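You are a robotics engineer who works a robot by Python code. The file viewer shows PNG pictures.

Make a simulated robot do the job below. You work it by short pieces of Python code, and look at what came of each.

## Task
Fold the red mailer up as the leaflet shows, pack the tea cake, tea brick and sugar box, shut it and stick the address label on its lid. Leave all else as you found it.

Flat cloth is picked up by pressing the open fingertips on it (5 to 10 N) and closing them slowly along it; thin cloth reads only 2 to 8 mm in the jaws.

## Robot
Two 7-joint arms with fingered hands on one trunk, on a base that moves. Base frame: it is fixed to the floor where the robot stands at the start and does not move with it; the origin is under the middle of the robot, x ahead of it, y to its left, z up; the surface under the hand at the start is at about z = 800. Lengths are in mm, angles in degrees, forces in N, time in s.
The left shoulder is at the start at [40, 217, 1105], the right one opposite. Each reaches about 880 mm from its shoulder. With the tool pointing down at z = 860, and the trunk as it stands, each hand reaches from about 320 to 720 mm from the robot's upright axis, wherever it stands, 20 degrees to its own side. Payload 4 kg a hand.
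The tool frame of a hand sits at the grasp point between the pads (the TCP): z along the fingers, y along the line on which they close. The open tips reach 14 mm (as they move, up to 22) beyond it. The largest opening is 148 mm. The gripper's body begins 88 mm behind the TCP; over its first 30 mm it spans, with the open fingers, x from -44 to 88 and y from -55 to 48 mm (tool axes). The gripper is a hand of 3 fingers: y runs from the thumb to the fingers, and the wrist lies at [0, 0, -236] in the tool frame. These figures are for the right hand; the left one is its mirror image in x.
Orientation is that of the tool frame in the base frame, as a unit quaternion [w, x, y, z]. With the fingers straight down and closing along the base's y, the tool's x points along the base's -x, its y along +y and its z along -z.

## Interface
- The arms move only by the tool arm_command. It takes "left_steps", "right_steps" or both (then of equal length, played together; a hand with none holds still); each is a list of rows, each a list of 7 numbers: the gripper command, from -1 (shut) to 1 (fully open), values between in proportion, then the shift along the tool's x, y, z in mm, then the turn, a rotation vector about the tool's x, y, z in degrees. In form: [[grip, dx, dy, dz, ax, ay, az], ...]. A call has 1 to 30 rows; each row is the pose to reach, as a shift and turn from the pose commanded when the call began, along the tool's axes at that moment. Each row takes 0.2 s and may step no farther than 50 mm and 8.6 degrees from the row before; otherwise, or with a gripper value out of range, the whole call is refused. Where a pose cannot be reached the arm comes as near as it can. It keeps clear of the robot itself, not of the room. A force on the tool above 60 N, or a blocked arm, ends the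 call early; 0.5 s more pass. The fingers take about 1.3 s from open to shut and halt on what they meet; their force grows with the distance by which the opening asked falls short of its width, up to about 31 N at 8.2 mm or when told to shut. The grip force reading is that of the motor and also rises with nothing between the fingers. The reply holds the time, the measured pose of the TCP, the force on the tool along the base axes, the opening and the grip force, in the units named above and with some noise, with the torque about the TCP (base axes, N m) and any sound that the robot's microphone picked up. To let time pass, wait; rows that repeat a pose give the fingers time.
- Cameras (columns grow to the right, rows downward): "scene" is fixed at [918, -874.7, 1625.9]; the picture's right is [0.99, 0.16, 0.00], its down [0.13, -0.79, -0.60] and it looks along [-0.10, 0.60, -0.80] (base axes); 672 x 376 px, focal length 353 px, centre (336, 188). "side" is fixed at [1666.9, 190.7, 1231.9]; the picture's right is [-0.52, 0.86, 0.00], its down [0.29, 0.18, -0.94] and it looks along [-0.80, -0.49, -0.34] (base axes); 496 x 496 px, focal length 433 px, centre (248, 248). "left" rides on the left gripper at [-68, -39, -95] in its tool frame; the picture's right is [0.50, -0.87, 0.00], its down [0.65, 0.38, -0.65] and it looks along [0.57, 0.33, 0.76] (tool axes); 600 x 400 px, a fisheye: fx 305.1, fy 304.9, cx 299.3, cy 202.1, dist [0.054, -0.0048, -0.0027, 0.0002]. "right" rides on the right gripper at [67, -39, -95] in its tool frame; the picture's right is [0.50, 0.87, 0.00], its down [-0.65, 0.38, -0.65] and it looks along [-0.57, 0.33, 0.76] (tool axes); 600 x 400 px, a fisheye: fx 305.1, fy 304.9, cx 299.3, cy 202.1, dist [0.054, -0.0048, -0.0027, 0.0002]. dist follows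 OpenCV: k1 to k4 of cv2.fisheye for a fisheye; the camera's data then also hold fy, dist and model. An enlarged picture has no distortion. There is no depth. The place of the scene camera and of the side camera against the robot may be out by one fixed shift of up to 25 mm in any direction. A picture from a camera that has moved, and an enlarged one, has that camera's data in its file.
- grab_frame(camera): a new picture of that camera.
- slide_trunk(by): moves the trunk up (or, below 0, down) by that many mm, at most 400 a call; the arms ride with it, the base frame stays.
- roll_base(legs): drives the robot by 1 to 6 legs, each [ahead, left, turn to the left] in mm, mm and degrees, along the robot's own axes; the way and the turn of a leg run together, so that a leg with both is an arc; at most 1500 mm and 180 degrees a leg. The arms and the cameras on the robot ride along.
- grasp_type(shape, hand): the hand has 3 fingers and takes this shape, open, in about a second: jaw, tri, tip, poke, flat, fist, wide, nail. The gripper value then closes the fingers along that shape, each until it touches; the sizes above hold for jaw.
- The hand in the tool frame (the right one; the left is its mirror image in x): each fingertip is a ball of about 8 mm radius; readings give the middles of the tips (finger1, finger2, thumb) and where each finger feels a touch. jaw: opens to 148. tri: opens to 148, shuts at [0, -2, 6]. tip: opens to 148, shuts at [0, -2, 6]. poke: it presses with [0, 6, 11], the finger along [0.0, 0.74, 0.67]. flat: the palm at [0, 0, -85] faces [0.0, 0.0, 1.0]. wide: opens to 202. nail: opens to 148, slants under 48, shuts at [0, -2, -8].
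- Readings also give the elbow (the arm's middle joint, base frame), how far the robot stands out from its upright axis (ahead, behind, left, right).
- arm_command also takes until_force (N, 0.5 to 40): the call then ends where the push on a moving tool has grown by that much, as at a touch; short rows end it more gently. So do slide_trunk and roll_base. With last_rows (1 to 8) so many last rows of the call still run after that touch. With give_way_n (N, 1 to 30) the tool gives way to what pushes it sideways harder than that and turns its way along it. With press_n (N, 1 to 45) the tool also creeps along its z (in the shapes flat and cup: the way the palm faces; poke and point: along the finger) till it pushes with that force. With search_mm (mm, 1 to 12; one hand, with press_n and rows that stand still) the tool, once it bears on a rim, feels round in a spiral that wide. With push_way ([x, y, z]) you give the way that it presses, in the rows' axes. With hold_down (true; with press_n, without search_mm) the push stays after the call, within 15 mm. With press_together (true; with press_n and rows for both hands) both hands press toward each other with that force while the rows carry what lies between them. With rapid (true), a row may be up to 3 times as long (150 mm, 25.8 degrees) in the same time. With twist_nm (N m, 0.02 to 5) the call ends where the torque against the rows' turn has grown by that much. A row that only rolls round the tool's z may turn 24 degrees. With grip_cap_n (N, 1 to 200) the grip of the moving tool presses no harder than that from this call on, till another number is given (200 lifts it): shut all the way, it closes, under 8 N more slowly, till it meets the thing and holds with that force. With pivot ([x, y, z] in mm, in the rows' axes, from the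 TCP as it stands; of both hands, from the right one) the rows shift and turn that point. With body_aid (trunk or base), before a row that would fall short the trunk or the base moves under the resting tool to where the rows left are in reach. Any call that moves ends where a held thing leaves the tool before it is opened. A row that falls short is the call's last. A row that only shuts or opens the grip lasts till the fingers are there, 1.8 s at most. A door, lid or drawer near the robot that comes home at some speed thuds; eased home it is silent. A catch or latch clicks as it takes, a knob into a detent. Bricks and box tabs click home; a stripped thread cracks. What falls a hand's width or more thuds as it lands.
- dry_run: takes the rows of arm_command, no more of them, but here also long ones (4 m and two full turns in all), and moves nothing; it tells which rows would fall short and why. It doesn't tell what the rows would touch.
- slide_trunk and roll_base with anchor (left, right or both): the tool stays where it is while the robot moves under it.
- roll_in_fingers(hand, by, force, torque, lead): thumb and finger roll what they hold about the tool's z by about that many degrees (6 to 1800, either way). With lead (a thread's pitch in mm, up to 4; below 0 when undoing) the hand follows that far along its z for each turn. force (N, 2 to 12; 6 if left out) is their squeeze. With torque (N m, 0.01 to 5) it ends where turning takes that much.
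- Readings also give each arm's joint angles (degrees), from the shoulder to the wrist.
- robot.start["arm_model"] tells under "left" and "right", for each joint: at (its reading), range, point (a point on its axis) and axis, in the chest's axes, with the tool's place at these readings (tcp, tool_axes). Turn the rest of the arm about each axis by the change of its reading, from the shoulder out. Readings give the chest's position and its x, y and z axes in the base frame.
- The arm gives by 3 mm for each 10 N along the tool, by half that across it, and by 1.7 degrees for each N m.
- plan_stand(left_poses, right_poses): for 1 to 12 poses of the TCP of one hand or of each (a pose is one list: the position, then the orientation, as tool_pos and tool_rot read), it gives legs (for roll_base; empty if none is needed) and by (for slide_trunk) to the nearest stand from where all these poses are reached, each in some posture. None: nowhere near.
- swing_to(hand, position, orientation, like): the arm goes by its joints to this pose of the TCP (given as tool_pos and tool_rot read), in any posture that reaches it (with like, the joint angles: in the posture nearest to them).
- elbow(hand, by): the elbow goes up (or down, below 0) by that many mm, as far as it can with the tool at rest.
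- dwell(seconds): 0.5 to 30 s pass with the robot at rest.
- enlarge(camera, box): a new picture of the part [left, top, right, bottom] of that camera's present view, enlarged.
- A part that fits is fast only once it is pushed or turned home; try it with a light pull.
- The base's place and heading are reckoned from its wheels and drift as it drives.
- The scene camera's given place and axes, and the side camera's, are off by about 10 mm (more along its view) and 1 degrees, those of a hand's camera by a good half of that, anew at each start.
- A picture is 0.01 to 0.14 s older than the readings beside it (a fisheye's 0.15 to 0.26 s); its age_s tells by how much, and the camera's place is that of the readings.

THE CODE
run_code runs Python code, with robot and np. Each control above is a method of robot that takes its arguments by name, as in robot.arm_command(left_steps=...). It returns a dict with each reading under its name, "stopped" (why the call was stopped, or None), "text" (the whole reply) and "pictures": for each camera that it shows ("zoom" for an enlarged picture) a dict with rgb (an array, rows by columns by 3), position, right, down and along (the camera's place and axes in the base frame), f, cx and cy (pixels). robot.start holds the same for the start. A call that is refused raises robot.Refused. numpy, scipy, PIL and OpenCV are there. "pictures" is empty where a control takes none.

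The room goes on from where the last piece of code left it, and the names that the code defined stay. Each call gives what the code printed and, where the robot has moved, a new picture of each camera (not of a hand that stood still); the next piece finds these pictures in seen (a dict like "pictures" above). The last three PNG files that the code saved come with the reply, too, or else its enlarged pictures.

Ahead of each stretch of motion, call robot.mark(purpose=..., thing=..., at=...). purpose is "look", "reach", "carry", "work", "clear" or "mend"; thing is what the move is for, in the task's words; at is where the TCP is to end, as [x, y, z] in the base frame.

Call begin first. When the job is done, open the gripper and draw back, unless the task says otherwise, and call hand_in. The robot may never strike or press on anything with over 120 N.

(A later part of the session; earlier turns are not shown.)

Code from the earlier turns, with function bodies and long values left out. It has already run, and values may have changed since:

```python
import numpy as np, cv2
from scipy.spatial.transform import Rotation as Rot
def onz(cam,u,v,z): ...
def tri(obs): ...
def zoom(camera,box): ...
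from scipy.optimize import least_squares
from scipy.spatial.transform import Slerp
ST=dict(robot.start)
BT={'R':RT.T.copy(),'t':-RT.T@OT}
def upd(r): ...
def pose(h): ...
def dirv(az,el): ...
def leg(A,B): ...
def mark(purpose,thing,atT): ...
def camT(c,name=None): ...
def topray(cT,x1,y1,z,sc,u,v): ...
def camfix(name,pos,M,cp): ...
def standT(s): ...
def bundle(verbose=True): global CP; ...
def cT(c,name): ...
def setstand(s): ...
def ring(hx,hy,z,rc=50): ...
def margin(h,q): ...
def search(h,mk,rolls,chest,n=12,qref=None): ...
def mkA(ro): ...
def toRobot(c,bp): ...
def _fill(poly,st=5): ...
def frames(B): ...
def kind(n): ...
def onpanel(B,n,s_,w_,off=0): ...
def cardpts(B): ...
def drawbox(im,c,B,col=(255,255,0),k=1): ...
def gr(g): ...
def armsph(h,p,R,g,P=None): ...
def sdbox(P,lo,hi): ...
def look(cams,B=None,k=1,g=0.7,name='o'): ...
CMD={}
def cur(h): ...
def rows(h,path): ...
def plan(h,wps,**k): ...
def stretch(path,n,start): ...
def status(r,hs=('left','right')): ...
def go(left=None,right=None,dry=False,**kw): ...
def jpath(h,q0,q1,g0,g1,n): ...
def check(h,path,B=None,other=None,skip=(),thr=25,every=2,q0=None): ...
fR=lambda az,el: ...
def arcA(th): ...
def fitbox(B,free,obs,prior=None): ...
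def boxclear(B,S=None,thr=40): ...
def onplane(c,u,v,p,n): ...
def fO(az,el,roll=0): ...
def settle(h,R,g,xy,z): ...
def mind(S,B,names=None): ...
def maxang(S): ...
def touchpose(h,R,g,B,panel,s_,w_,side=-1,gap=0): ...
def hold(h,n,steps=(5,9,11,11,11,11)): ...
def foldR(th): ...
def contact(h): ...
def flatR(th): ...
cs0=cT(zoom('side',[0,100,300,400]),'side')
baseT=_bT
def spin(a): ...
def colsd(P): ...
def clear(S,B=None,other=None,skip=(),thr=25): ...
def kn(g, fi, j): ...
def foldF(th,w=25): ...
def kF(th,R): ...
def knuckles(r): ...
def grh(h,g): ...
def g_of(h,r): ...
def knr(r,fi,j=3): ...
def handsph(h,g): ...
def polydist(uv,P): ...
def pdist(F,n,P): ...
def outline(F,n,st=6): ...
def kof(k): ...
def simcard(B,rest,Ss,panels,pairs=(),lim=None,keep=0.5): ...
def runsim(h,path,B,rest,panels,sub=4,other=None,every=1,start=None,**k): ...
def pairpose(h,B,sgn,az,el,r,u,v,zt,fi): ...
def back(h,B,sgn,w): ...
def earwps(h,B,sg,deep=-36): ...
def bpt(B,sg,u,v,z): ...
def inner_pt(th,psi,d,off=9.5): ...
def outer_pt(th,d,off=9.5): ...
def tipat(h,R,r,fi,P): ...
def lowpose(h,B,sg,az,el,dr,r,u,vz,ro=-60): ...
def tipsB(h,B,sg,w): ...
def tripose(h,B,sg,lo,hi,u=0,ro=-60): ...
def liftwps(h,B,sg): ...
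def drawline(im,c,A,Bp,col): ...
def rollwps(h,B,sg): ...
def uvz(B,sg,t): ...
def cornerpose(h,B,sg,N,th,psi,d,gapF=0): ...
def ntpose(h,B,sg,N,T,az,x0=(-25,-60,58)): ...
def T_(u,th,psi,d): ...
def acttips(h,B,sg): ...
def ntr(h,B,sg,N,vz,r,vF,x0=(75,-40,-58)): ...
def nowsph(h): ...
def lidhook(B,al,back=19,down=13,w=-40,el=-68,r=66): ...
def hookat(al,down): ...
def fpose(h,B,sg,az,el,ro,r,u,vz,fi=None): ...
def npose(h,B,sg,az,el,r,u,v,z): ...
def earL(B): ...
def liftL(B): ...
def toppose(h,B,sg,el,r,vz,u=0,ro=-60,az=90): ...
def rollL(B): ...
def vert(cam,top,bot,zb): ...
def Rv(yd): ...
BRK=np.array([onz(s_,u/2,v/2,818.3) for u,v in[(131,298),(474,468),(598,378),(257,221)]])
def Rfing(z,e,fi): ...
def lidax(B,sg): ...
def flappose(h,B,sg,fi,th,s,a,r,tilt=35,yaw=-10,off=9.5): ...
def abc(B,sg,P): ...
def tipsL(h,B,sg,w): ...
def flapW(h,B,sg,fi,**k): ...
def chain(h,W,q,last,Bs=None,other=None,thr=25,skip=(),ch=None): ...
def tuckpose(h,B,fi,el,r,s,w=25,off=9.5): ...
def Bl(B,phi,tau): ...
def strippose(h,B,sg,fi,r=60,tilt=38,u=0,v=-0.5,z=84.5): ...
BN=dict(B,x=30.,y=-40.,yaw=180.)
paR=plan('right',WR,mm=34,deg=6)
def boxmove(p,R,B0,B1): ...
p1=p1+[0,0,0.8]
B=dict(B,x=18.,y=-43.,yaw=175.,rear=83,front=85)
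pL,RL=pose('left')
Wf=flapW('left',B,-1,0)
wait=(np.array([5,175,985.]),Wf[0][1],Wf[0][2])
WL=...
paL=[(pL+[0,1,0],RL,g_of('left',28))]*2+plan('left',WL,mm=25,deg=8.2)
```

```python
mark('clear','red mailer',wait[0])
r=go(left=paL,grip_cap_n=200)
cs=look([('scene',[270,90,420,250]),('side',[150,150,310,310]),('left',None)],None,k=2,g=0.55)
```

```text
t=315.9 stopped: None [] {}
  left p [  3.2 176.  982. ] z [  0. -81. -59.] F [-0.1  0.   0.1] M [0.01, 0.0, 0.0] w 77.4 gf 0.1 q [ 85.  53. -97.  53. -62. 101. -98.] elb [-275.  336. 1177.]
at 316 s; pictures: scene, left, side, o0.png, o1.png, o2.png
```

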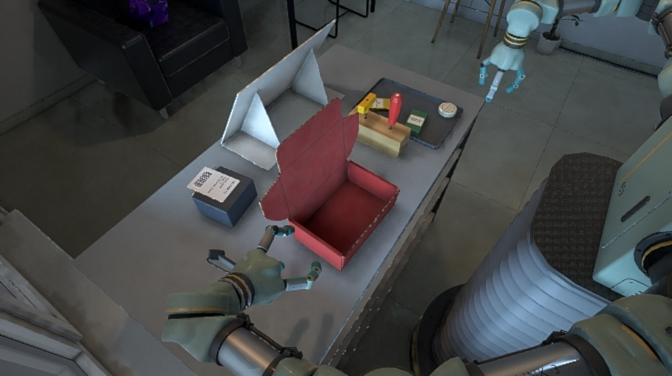

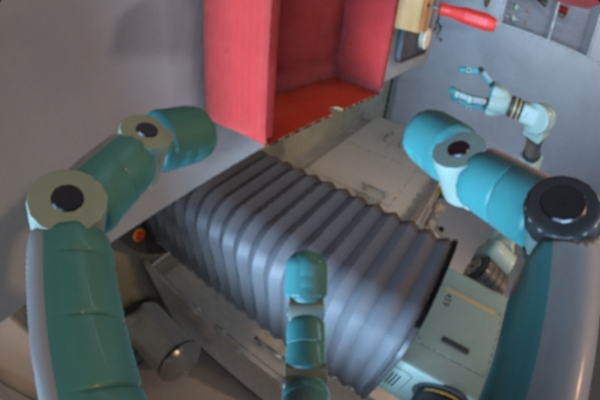

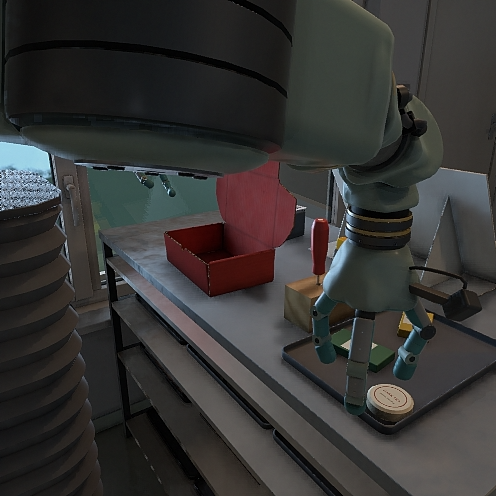

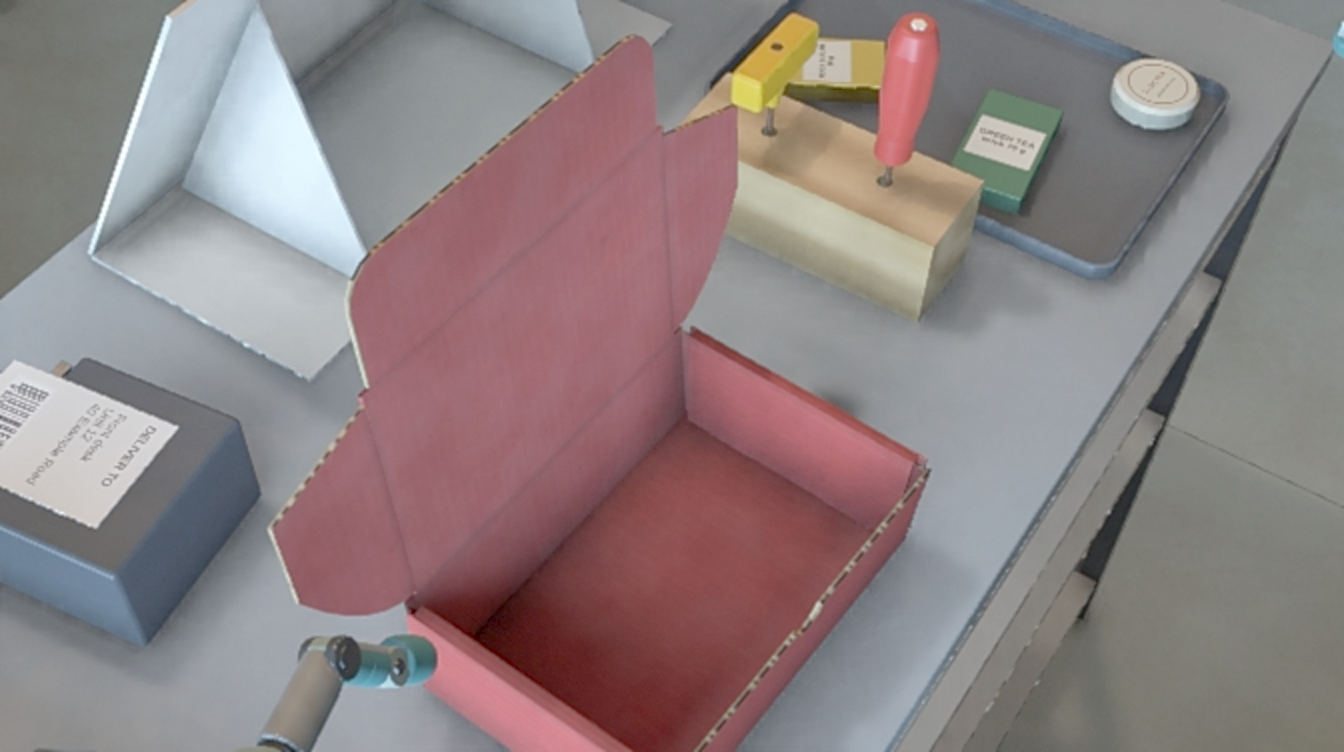

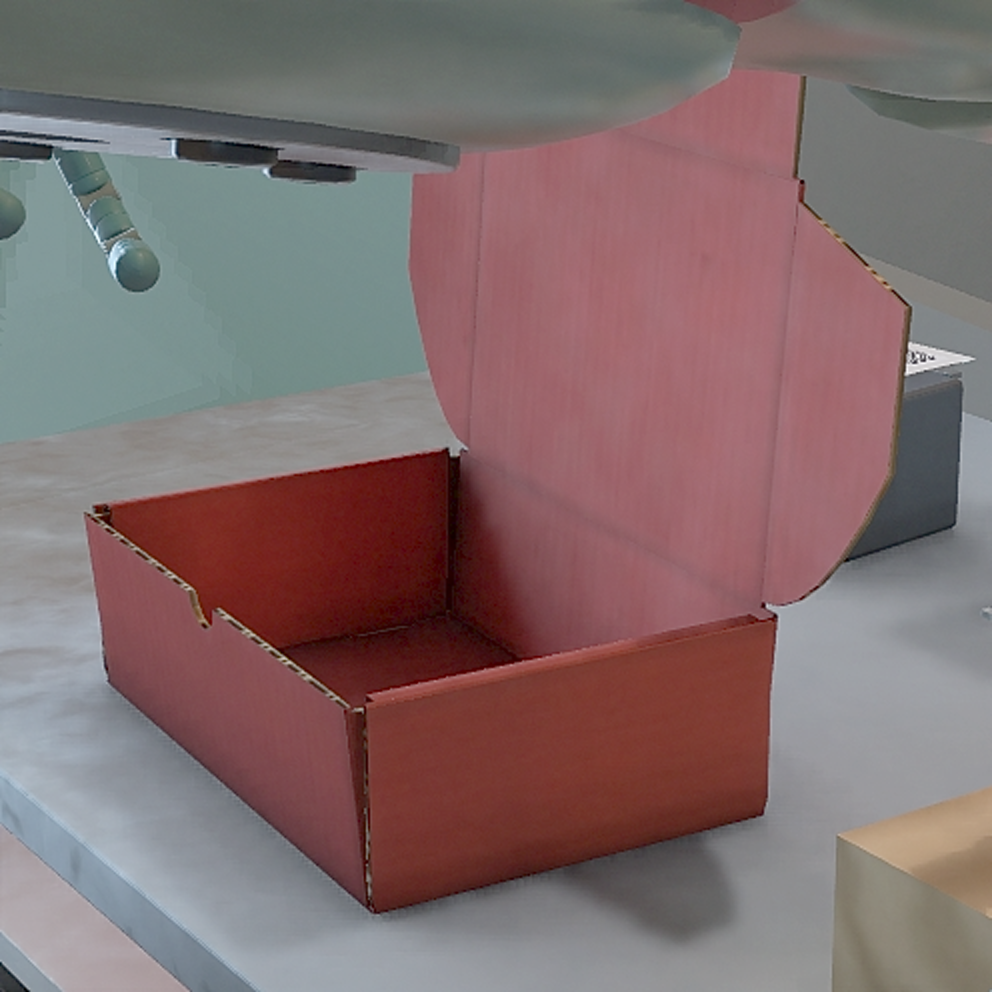

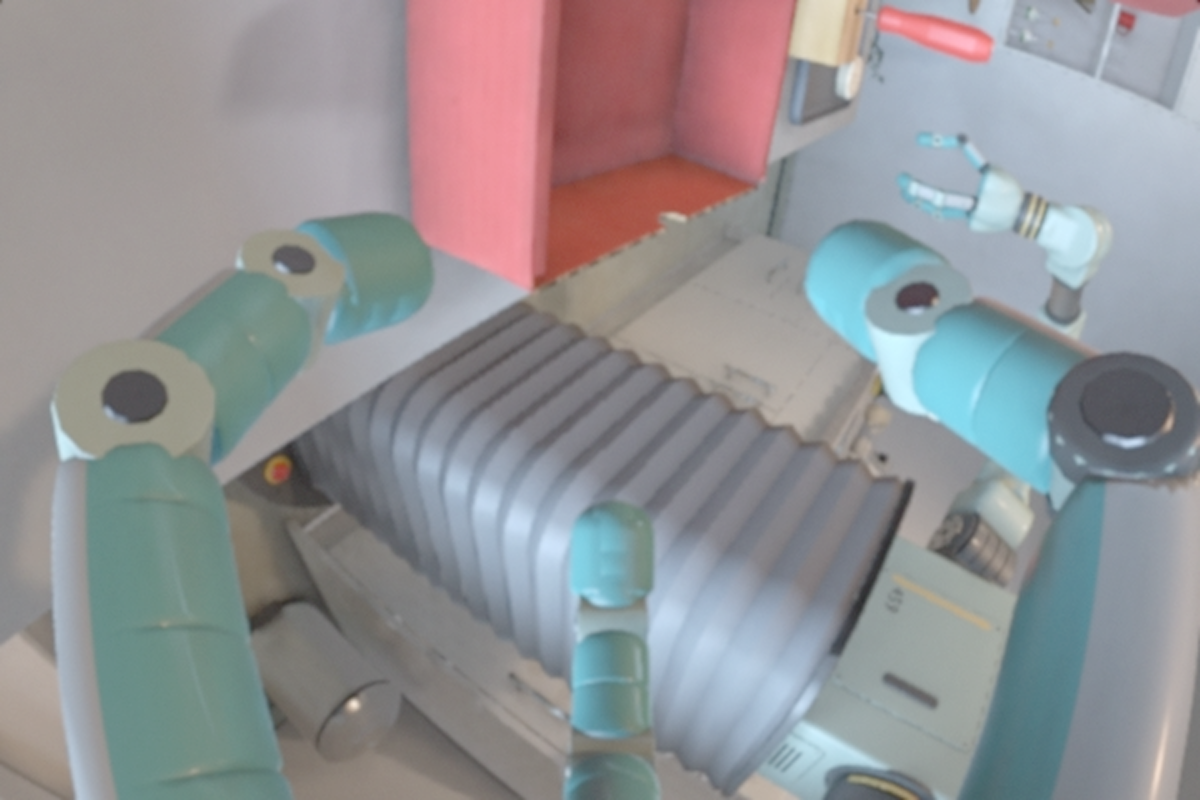

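```python
c_,s_,l_=cs
obs=[(s_,374/2,912/2,'side'+'p',-1.5,80*1,-1.5),(s_,765/2,814/2,'sidep',-1.5,-80,-1.5),(s_,366/2,703/2,'sidep',75,80,-1.5),(s_,776/2,619/2,'sidep',75,-80,-1.5),
(s_,86/2,513/2,'front',73.5,-119,-1),(s_,348/2,711/2,'front',73.5,119,-1),(s_,208/2,626/2,'front',63,0,0),(s_,906/2,305/2,'dustp',65,123),(s_,891/2,477/2,'dustp',65,68),(s_,800/2,181/2,'lid',152,111.3),(s_,447/2,449/2,'innerm',0,-76,-1),
(c_,272/2,527/2,'dustm',65,123),(c_,298/2,600/2,'dustm',65,68),(c_,736/2,107/2,'dustp',65,123),(c_,361/2,393/2,'lid',152,-111.3),(c_,661/2,128/2,'lid',152,111.3),(c_,929/2,470/2,'front',73.5,119),(c_,692/2,329/2,'stripp',3,-79,-1.5),(c_,412/2,600/2,'stripm',3,-79,-1.5)]
B=fitbox(B,['x','y','yaw','front','rear','lid'],obs);BOX=B
print('cake',tri([(c_,1156/2,87/2),(cs0[0] if 0 else cT(zoom('side',[305,295,455,445]),'side'),566/2,674/2)]))
cs=look([('scene',[250,90,430,290]),('side',[195,230,245,280]),('right',None)],B,k=1,g=0.5)
```

```text
{'x': np.float64(22.1), 'y': np.float64(-44.8), 'yaw': np.float64(175.8), 'front': np.float64(85.1), 'rear': np.float64(85.2), 'lid': np.float64(0.3)} res [2.1 1.6 1.5 1.5 1.3 1.2 1.5 2.1 1.1 2.6 3.9 1.2 0.2 0.1 1.5 0.6 1.3 2.3 2.1]
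cake (array([ -35.8, -591. ,  820.9]), array([1.1, 1.1]))
at 316 s; pictures: o0.png, o1.png, o2.png
```

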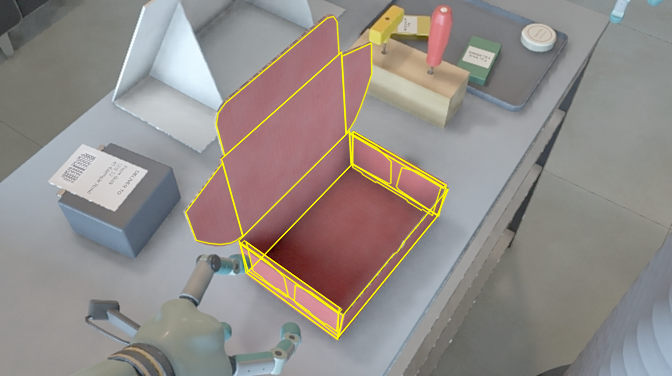

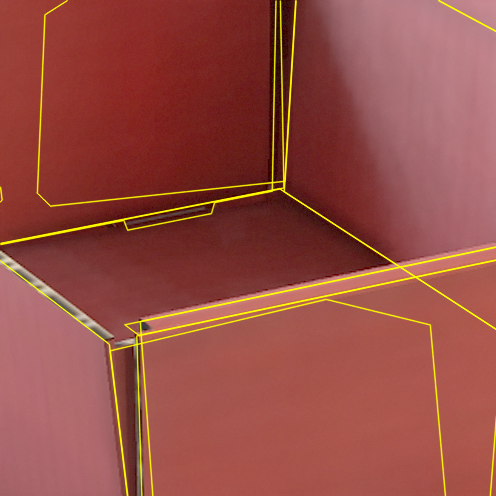

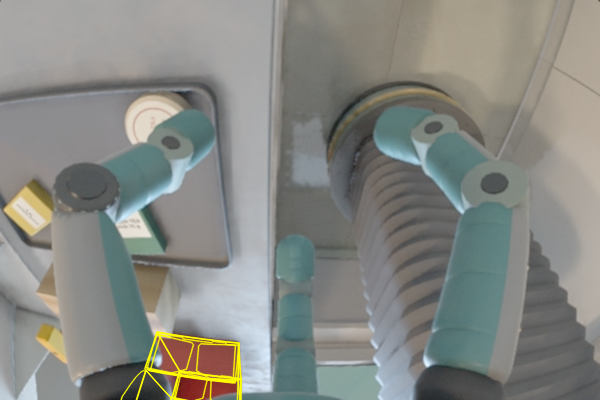

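```python
b0=baseT();lg=leg(b0,[-442,-115,b0[2]]);print(lg)
mark('reach','tea cake',[-33,-588,927])
r=upd(robot.roll_base(legs=[lg]));CMD.clear();status(r);print(baseT())
cs=look([('right',None),('side',[300,250,496,446]),('scene',[380,40,520,180])],None,k=2,g=0.6)
```

```text
[111.5, 41.4, 0.0]
t=318.1 stopped: None [] {}
  left p [114.  218.4 983.9] z [  1. -81. -59.] F [ 0.2 -0.4  0. ] M [-0.0, 0.07, 0.0] w 77.4 gf 0.1 q [ 85.  54. -97.  54. -62. 101. -98.] elb [-165.  377. 1176.]
  right p [ -31.9 -586.4  927.2] z [  -0.   -0. -100.] F [-0.5 -0.3  0.4] M [0.02, -0.02, -0.04] w 74.8 gf 0.0 q [ 113.   76. -125.  105. -115.   92.   26.] elb [-288. -683. 1229.]
[-441.5 -118.4    0.2]
at 318 s; pictures: scene, right, left, side, o0.png, o1.png, o2.png
```

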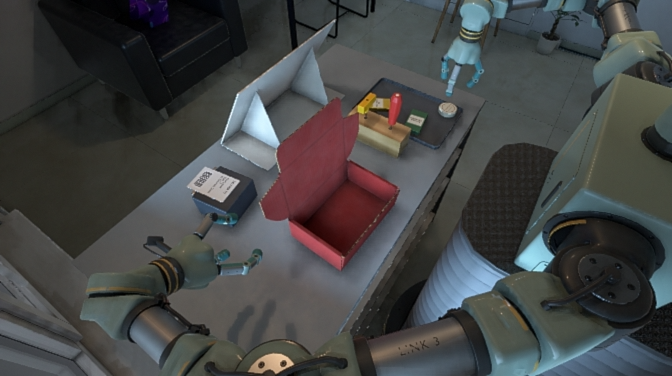

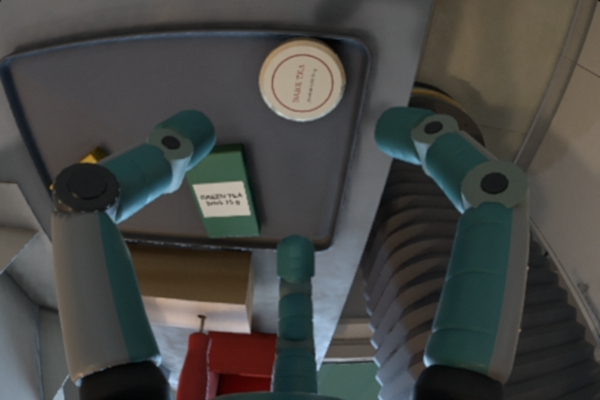

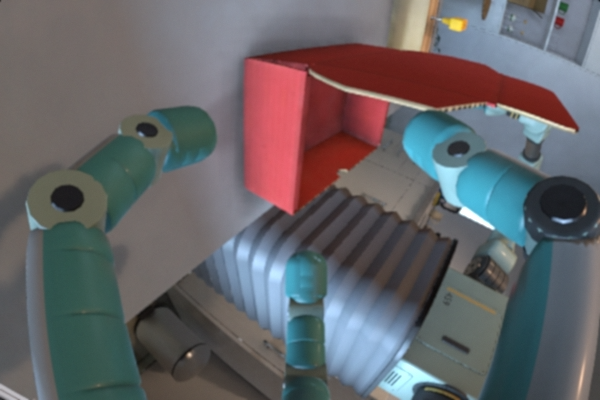

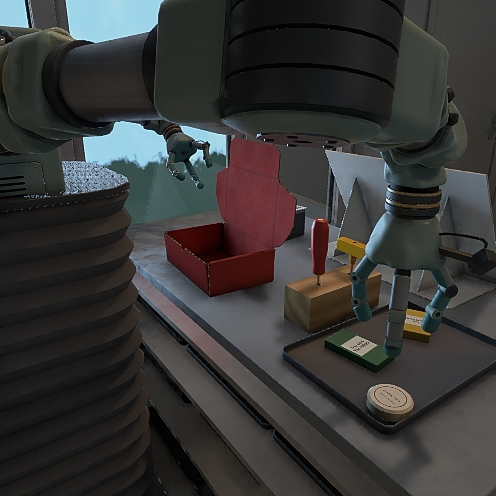

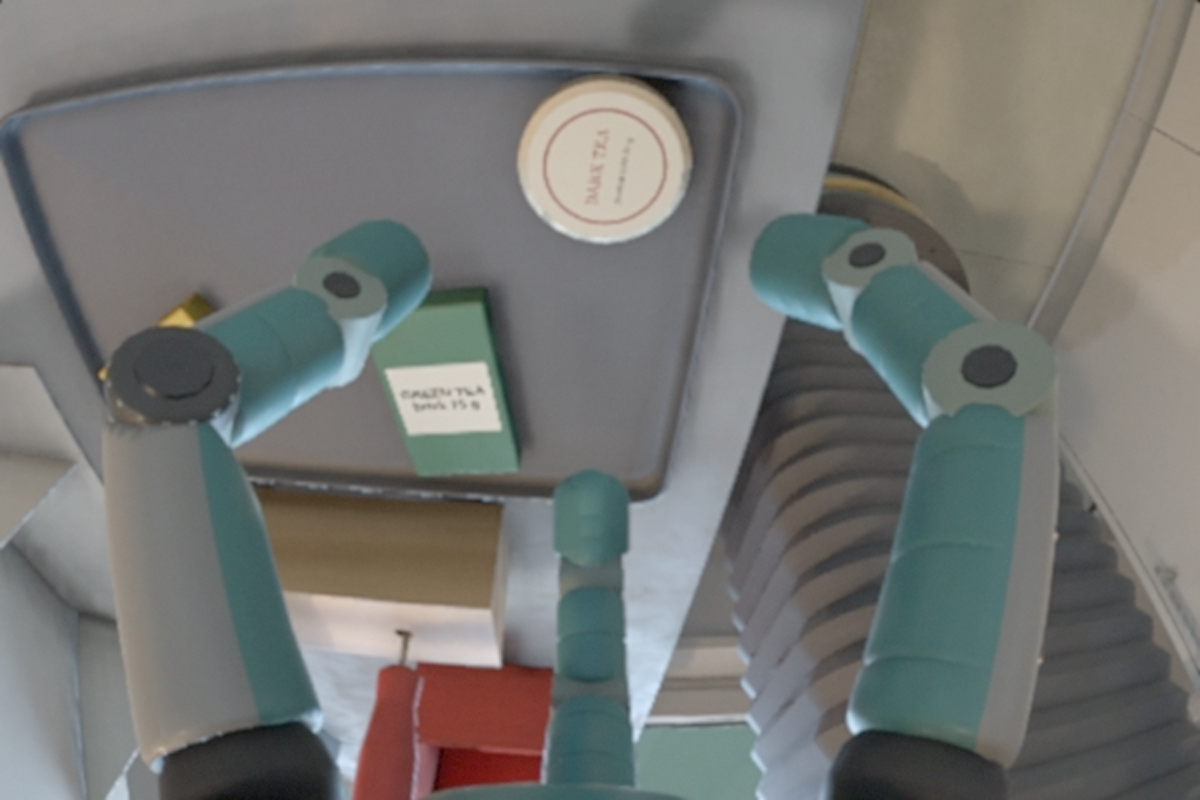

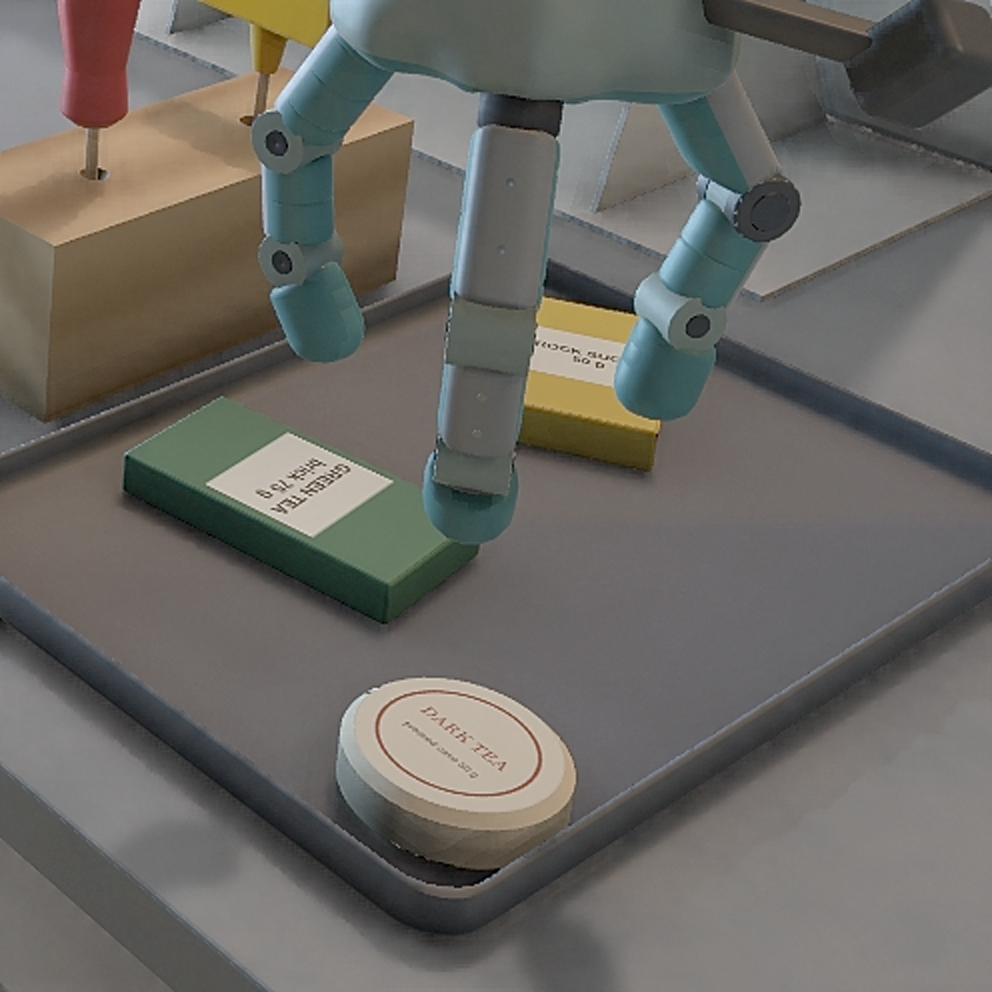

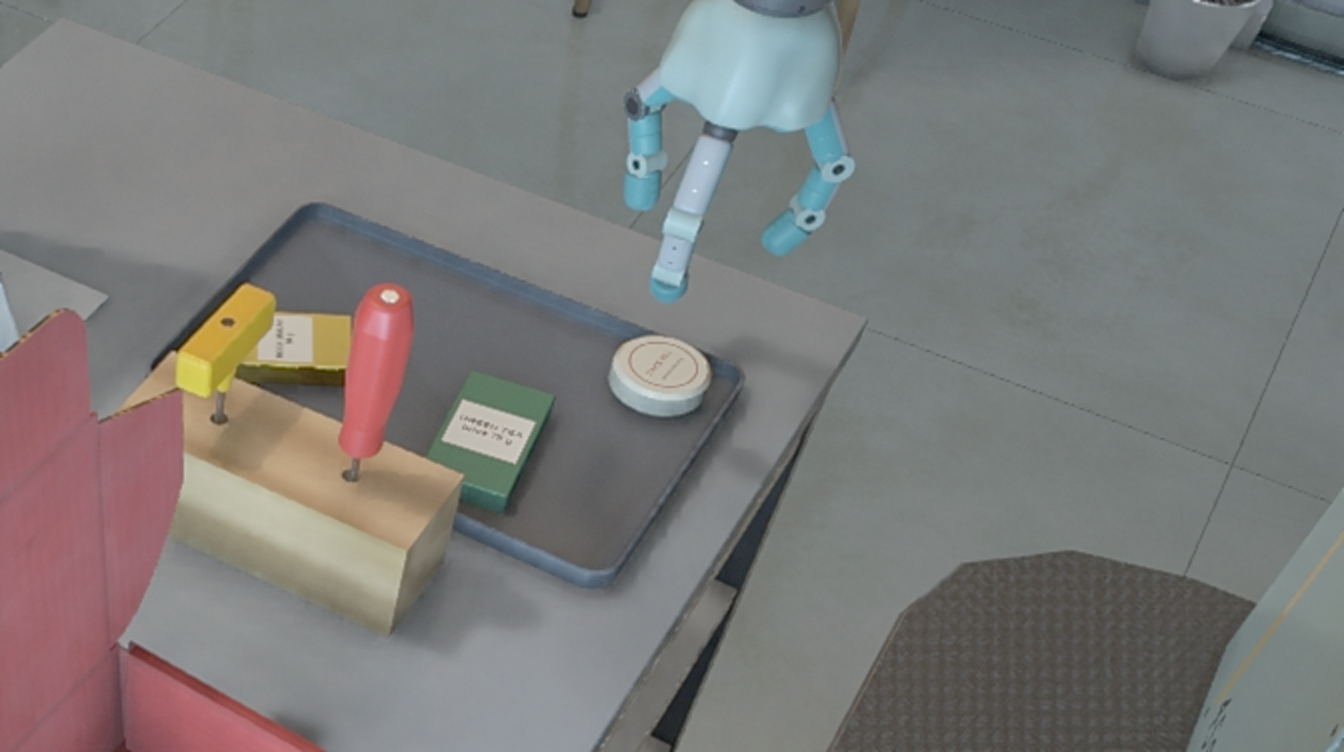

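```python
r_,s_,c_=cs
p,R=pose('right');tp=[p+R@np.array(t) for t in ST['right_fingertips']];print(tp)
for a,b in [((330,329),(668,285)),((470,498),(778,238)),((655,378),(641,193))]:
    print(tri([(s_,a[0]/2,a[1]/2),(c_,b[0]/2,b[1]/2)]))
ring=np.array([onz(r_,u/2,v/2,822) for u,v in[(544,165),(605,108),(667,165),(605,224),(562,123),(650,207)]]);f=least_squares(lambda x:np.linalg.norm(ring[:,:2]-x[:2],axis=1)-x[2],[-33,-588,20]);print('ring',f.x,f.fun)
out=np.array([onz(r_,u/2,v/2,819) for u,v in[(518,160),(692,165),(605,243),(545,222),(670,220)]]);f=least_squares(lambda x:np.linalg.norm(out[:,:2]-x[:2],axis=1)-x[2],[-33,-588,30]);print('out',f.x,f.fun)
print('rim',np.array([onz(r_,u/2,v/2,816) for u,v in[(500,64),(640,69),(700,76),(728,92),(738,120),(733,180),(700,320)]]))
print('brick',np.array([onz(r_,u/2,v/2,818.3) for u,v in[(483,304),(519,471),(418,474)]]),BRK)
print('cake fixed',tri([(s_,460/2,743/2),(c_,663/2,364/2)]))
```

```text
[array([ -70. , -612.5,  921.3]), array([ -34.7, -540.3,  921.1]), array([   9.2, -606. ,  921.2])]
(array([ -36.2, -535.8,  920.4]), array([0.6, 0.6]))
(array([ -72.8, -609.9,  921.1]), array([0.4, 0.4]))
(array([   9.6, -603.1,  922.7]), array([0.4, 0.4]))
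ring [ -37.1 -596.1   21.3] [-0.3 -0.1 -0.2 -0.   0.4  0.2]
out [ -37.3 -595.6   30.4] [ 0.1 -0.4 -0.5  0.1  0.7]
rim [[  -0.2 -629.5  816. ]
 [ -46.1 -630.1  816. ]
 [ -66.2 -629.7  816. ]
 [ -76.4 -625.4  816. ]
 [ -81.4 -616.   816. ]
 [ -83.4 -593.6  816. ]
 [ -81.  -532.1  816. ]]
brick [[   7.7 -535.9  818.3]
 [  -5.  -438.   818.3]
 [  48.  -431.5  818.3]] [[  -4.8 -435.5  818.3]
 [   9.3 -531.6  818.3]
 [  62.5 -524.7  818.3]
 [  48.9 -427.2  818.3]]
cake fixed (array([ -36.3, -592.3,  822.6]), array([0.4, 0.4]))
at 318 s; pictures: none, as the robot has not moved
```

```python
BT['t']=BT['t']+[-0.3,3.5,0];CMD.clear()
CAKE=np.array([-37.0,-592.3,822.5])
R=Rv(153);pg=CAKE+6.9*dirv(33,0);pg[2]=820.5;g46=g_of('right',46)
mark('reach','tea cake',pg)
r=go(right=plan('right',[(pg+[0,0,22],R,g46)],mm=28))
cs=look([('right',None),('side',[340,340,460,460])],None,k=1,g=0.6)
p,R_=pose('right');print([p+R_@np.array(t) for t in ST['right_fingertips']],pg)
```

```text
t=320.4 stopped: None [] {}
  right p [ -34.1 -588.9  840.8] z [  -0.    0. -100.] F [-0.6 -0.4  0.3] M [-0.02, 0.01, 0.01] w 74.8 gf 0.1 q [  96.   74. -121.  100. -114.   76.   32.] elb [-272. -672. 1198.]
[array([ -72.7, -614.4,  834.8]), array([ -36.2, -542.8,  834.9]), array([   6.6, -609.2,  834.6])] [ -31.2 -588.5  820.5]
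at 320 s; pictures: scene, right, side, o0.png, o1.png
```

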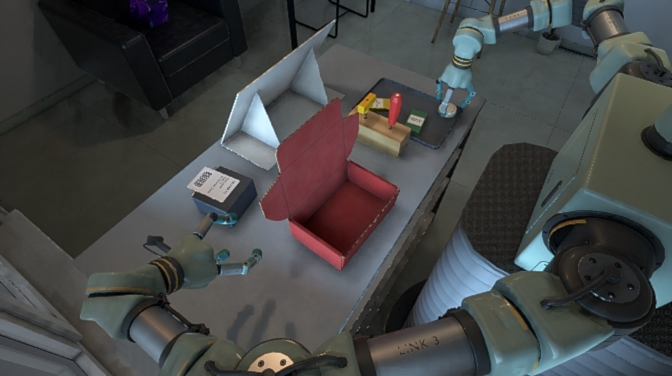

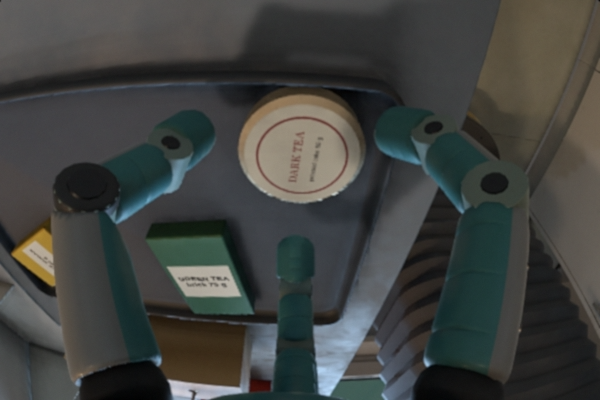

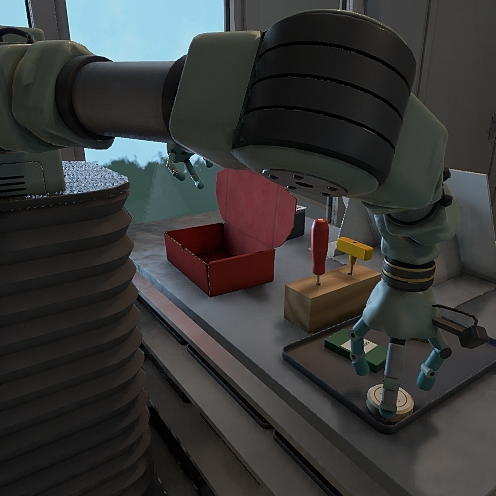

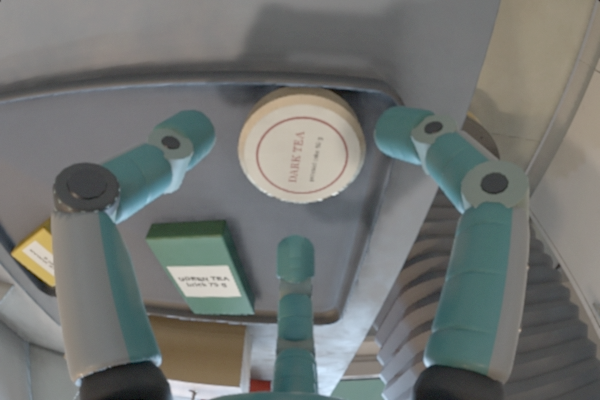

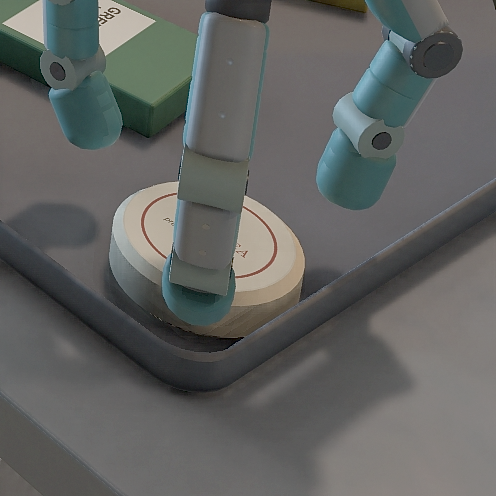

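```python
r_=cs[0]
ring=np.array([onz(r_,u,v,822.5) for u,v in[(257,155),(301,116),(347,155),(302,194),(270,126),(334,183)]]);f=least_squares(lambda x:np.linalg.norm(ring[:,:2]-x[:2],axis=1)-x[2],[-33,-588,20]);print('ring',f.x,f.fun)
CAKE[:2]=f.x[:2]
pg=CAKE+6.6*dirv(33,0);pg[2]=820.5;print(pg)
CMD.clear()
p0,_=pose('right')
r=go(right=[(np.array([pg[0],pg[1],z]),R,g46) for z in (835,828,823,820.5)],until_force=5)
print([pose('right')[0]+pose('right')[1]@np.array(t) for t in ST['right_fingertips']])
cs=look([('right',None),('side',[340,340,460,460])],None,k=1,g=0.6)
```

```text
ring [ -35.2 -592.4   21.1] [-0.6  0.2 -0.5  0.3  0.4  0.2]
[ -29.7 -588.8  820.5]
t=321.7 stopped: None [] {}
  right p [ -27.4 -590.1  821.6] z [   0.   -0. -100.] F [ 0.1  0.4 -0.5] M [0.01, 0.0, 0.04] w 74.8 gf 0.0 q [  92.   73. -120.   98. -114.   73.   33.] elb [-266. -668. 1190.]
[array([ -66.2, -615.3,  815.6]), array([ -29.1, -544. ,  815.5]), array([  13.2, -610.7,  815.8])]
at 322 s; pictures: scene, right, side, o0.png, o1.png
```

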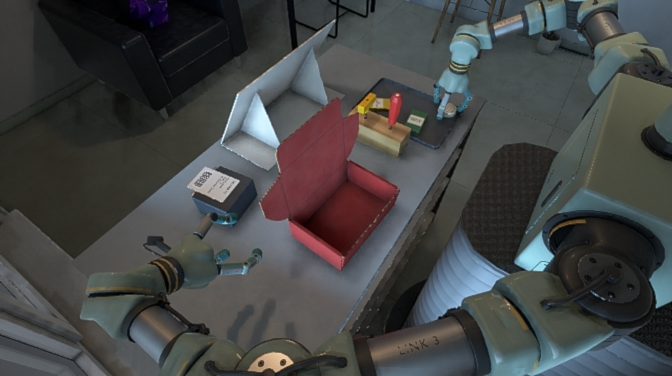

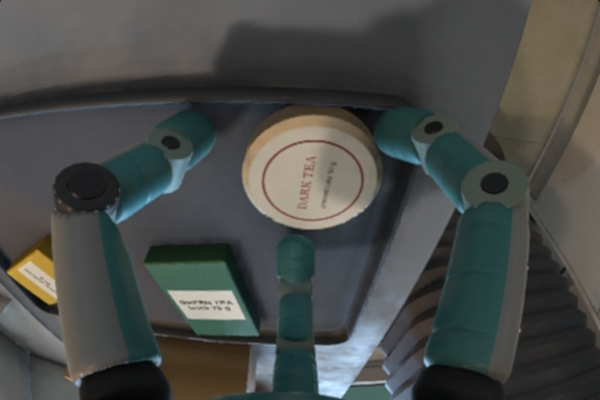

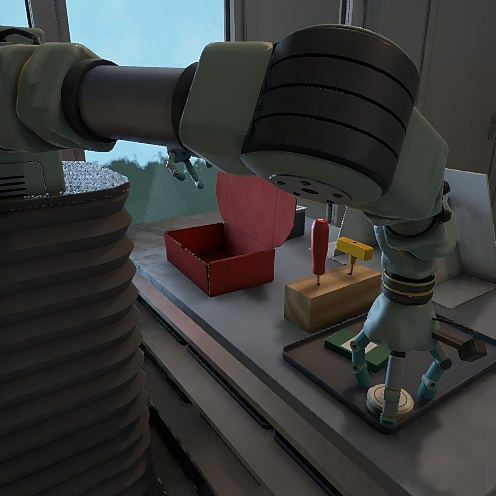

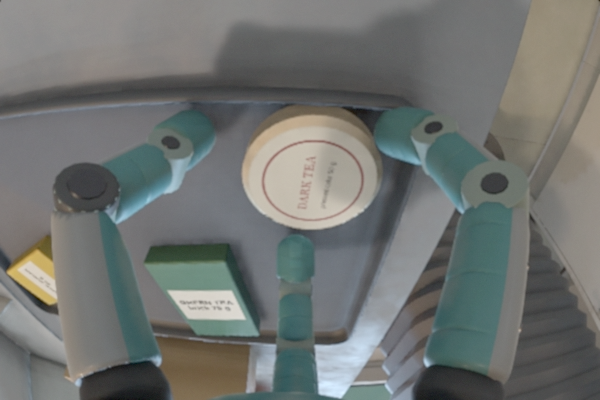

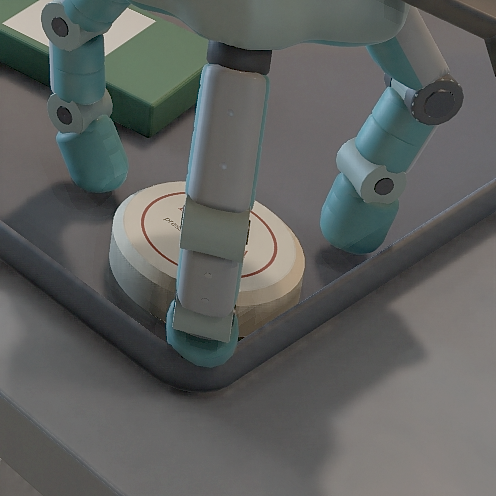

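```python
p,R,g=cur('right')
r=go(right=[(p+[0,0,-1.5],R,g_of('right',38))]+[(p+[0,0,-2],R,-1)]*2,grip_cap_n=12)
print(ST['right_fingertips'])
cs=look([('right',None),('side',[340,340,460,460])],None,k=1,g=0.6)
```

```text
t=323.1 stopped: None [] {'right_touch': [[26.1, 16.0, 6.7], [-26.9, 15.2, 5.1], [-0.9, -27.9, 6.3]]}
  right p [ -27.6 -590.4  818.7] z [   0.   -0. -100.] F [-0.  -0.1  0.4] M [-0.01, 0.02, 0.0] w 53.2 gf 12.1 q [  92.   72. -120.   98. -114.   72.   34.] elb [-265. -668. 1191.]
[[31.1, 18.0, 5.5], [-30.9, 18.6, 5.6], [-0.5, -33.6, 5.6]]
at 323 s; pictures: scene, right, side, o0.png, o1.png
```

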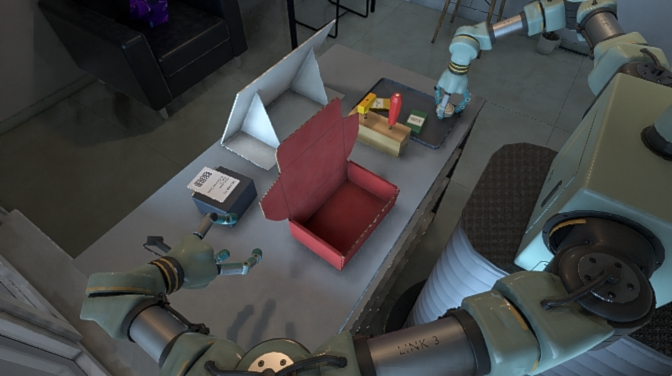

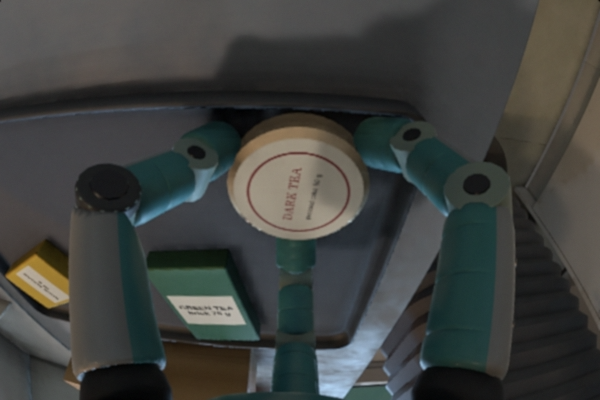

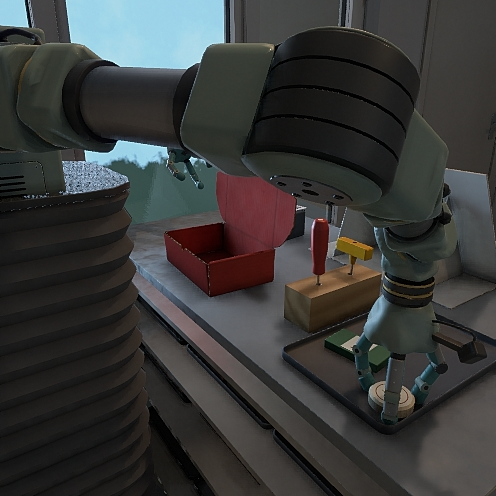

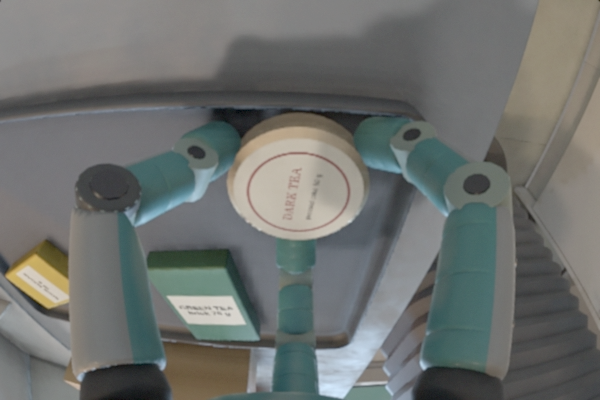

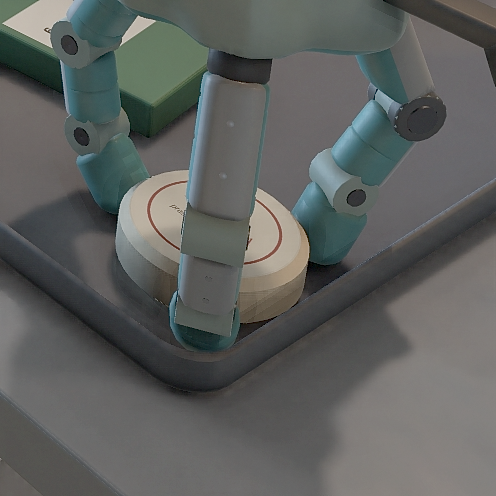

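```python
def slot(u,w,z): P=bpt(B,1,u,w-121.7,0);P[2]=z;return P     # w>0: toward the right end
yb=B['yaw']-180
pc=slot(10,68,817.7);Rc=Rv(150+yb);print(pc)
p,R,g=cur('right')
WR=[(p+[0,2,45],R,-1),(np.array([-55,-520,915.]),R,-1),(np.array([-72,-350,935.]),Rv(150),-1),(np.array([-25,-185,930.]),Rc,-1),(pc+[-2,0,88],Rc,-1),(pc+[0,0,45],Rc,-1),(pc+[0,0,10],Rc,-1)]
paR=plan('right',WR,mm=36,deg=6)
o=check('right',[(p_,R_,g_of('right',38)) for p_,R_,_ in paR],B,None,every=1,thr=25)
```

```text
[  27.  -113.3  817.7]
0 [ -30. -588.  842.] [  95.   73. -120.   98. -114.   76.   31.] elb [-269. -669. 1199.]  tray/tip1:10
1 [ -31. -584.  873.] [ 100.   75. -120.  101. -115.   82.   30.] elb [-277. -672. 1208.]  
2 [ -42. -558.  898.] [ 103.   76. -119.  108. -117.   87.   34.] elb [-283. -674. 1215.]  
3 [ -54. -523.  914.] [ 105.   75. -119.  115. -119.   90.   40.] elb [-280. -673. 1220.]  
4 [ -60. -491.  921.] [ 105.   73. -118.  120. -120.   91.   47.] elb [-266. -667. 1224.]  
5 [ -65. -456.  927.] [ 105.   69. -116.  124. -120.   91.   55.] elb [-246. -658. 1228.]  
6 [ -69. -420.  931.] [ 104.   65. -115.  128. -120.   92.   64.] elb [-221. -645. 1233.]  
7 [ -71. -383.  934.] [ 102.   59. -113.  130. -120.   92.   72.] elb [-192. -626. 1235.]  
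8 [ -72. -347.  935.] [ 101.   53. -111.  131. -120.   92.   80.] elb [-162. -603. 1236.]  
9 [ -68. -311.  935.] [  99.   47. -109.  130. -120.   92.   86.] elb [-133. -575. 1235.]  
10 [ -60. -276.  934.] [  98.   41. -107.  128. -120.   92.   91.] elb [-107. -544. 1233.]  
11 [ -48. -241.  933.] [  97.   35. -105.  124. -119.   92.   94.] elb [ -85. -511. 1231.]  
12 [ -35. -207.  931.] [  96.   29. -104.  119. -119.   93.   95.] elb [ -68. -478. 1228.]  
13 [ -20. -175.  929.] [  95.   24. -103.  113. -118.   93.   96.] elb [ -55. -446. 1224.]  
14 [   4. -138.  922.] [  94.   17. -103.  104. -117.   92.   93.] elb [ -44. -407. 1218.]  
15 [  24. -114.  909.] [  92.   13. -104.   96. -117.   92.   90.] elb [ -38. -379. 1208.]  lid/th:20 dustp/th:22
16 [  27. -113.  880.] [  89.   12. -105.   94. -118.   89.   90.] elb [ -38. -375. 1188.]  lid/th:15 innerp/f1:17 stripp/f1:17 dustp/th:18 earRp/th:22 earFp/f1:23 sidep/th:24
17 [  27. -113.  842.] [  85.   12. -106.   92. -121.   87.   91.] elb [ -39. -371. 1163.]  innerp/f1:8 stripp/f1:8 lid/th:12 earFp/f1:13 earRp/th:13 rear/th:13 sidep/th:15 dustp/th:15
18 [  27. -113.  828.] [  84.   11. -107.   91. -122.   85.   91.] elb [ -40. -369. 1153.]  innerp/f1:6 stripp/th:7 earRp/th:10 earFp/f1:11 base/tipT:11 rear/th:11 lid/th:12 sidep/th:13 table/tip1:14 dustp/th:16
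at 323 s; pictures: none, as the robot has not moved
```

```python
mark('carry','tea cake',pc)
r=go(right=paR)
p,_=pose('right')
if not r['stopped']:
    CMD.clear()
    r=go(right=[(np.array([pc[0],pc[1],z]),Rc,-1) for z in (822,818,815.5)],until_force=3)
cs=look([('right',None),('scene',[280,140,420,280])],B,k=1,g=0.55)
```

```text
t=328.1 stopped: None [] {'right_touch': [[25.5, 16.6, 6.5], [-27.1, 16.2, 6.2], [-1.4, -28.6, 6.2]]}
  right p [  29.1 -112.   827. ] z [   0.   -1. -100.] F [-0.8  0.3 -0.3] M [-0.02, -0.01, 0.05] w 53.2 gf 12.0 q [  84.   11. -107.   92. -122.   86.   92.] elb [ -39. -369. 1156.]
t=329.4 stopped: stopped in row 3 (right hand): the force on the tool changed by as much as was asked; the commanded pose now lies on the row's line, as far along as the tool got [] {'right_touch': [[26.5, 16.7, 6.2], [-27.1, 15.3, 6.1], [-0.7, -28.1, 6.0]]}
  right p [  28.8 -115.4  818.2] z [   0.    1. -100.] F [0.9 0.1 1.4] M [0.01, -0.05, -0.01] w 53.2 gf 11.9 q [  83.   12. -107.   92. -122.   84.   93.] elb [ -43. -374. 1148.]
at 329 s; pictures: scene, right, side, o0.png, o1.png
```

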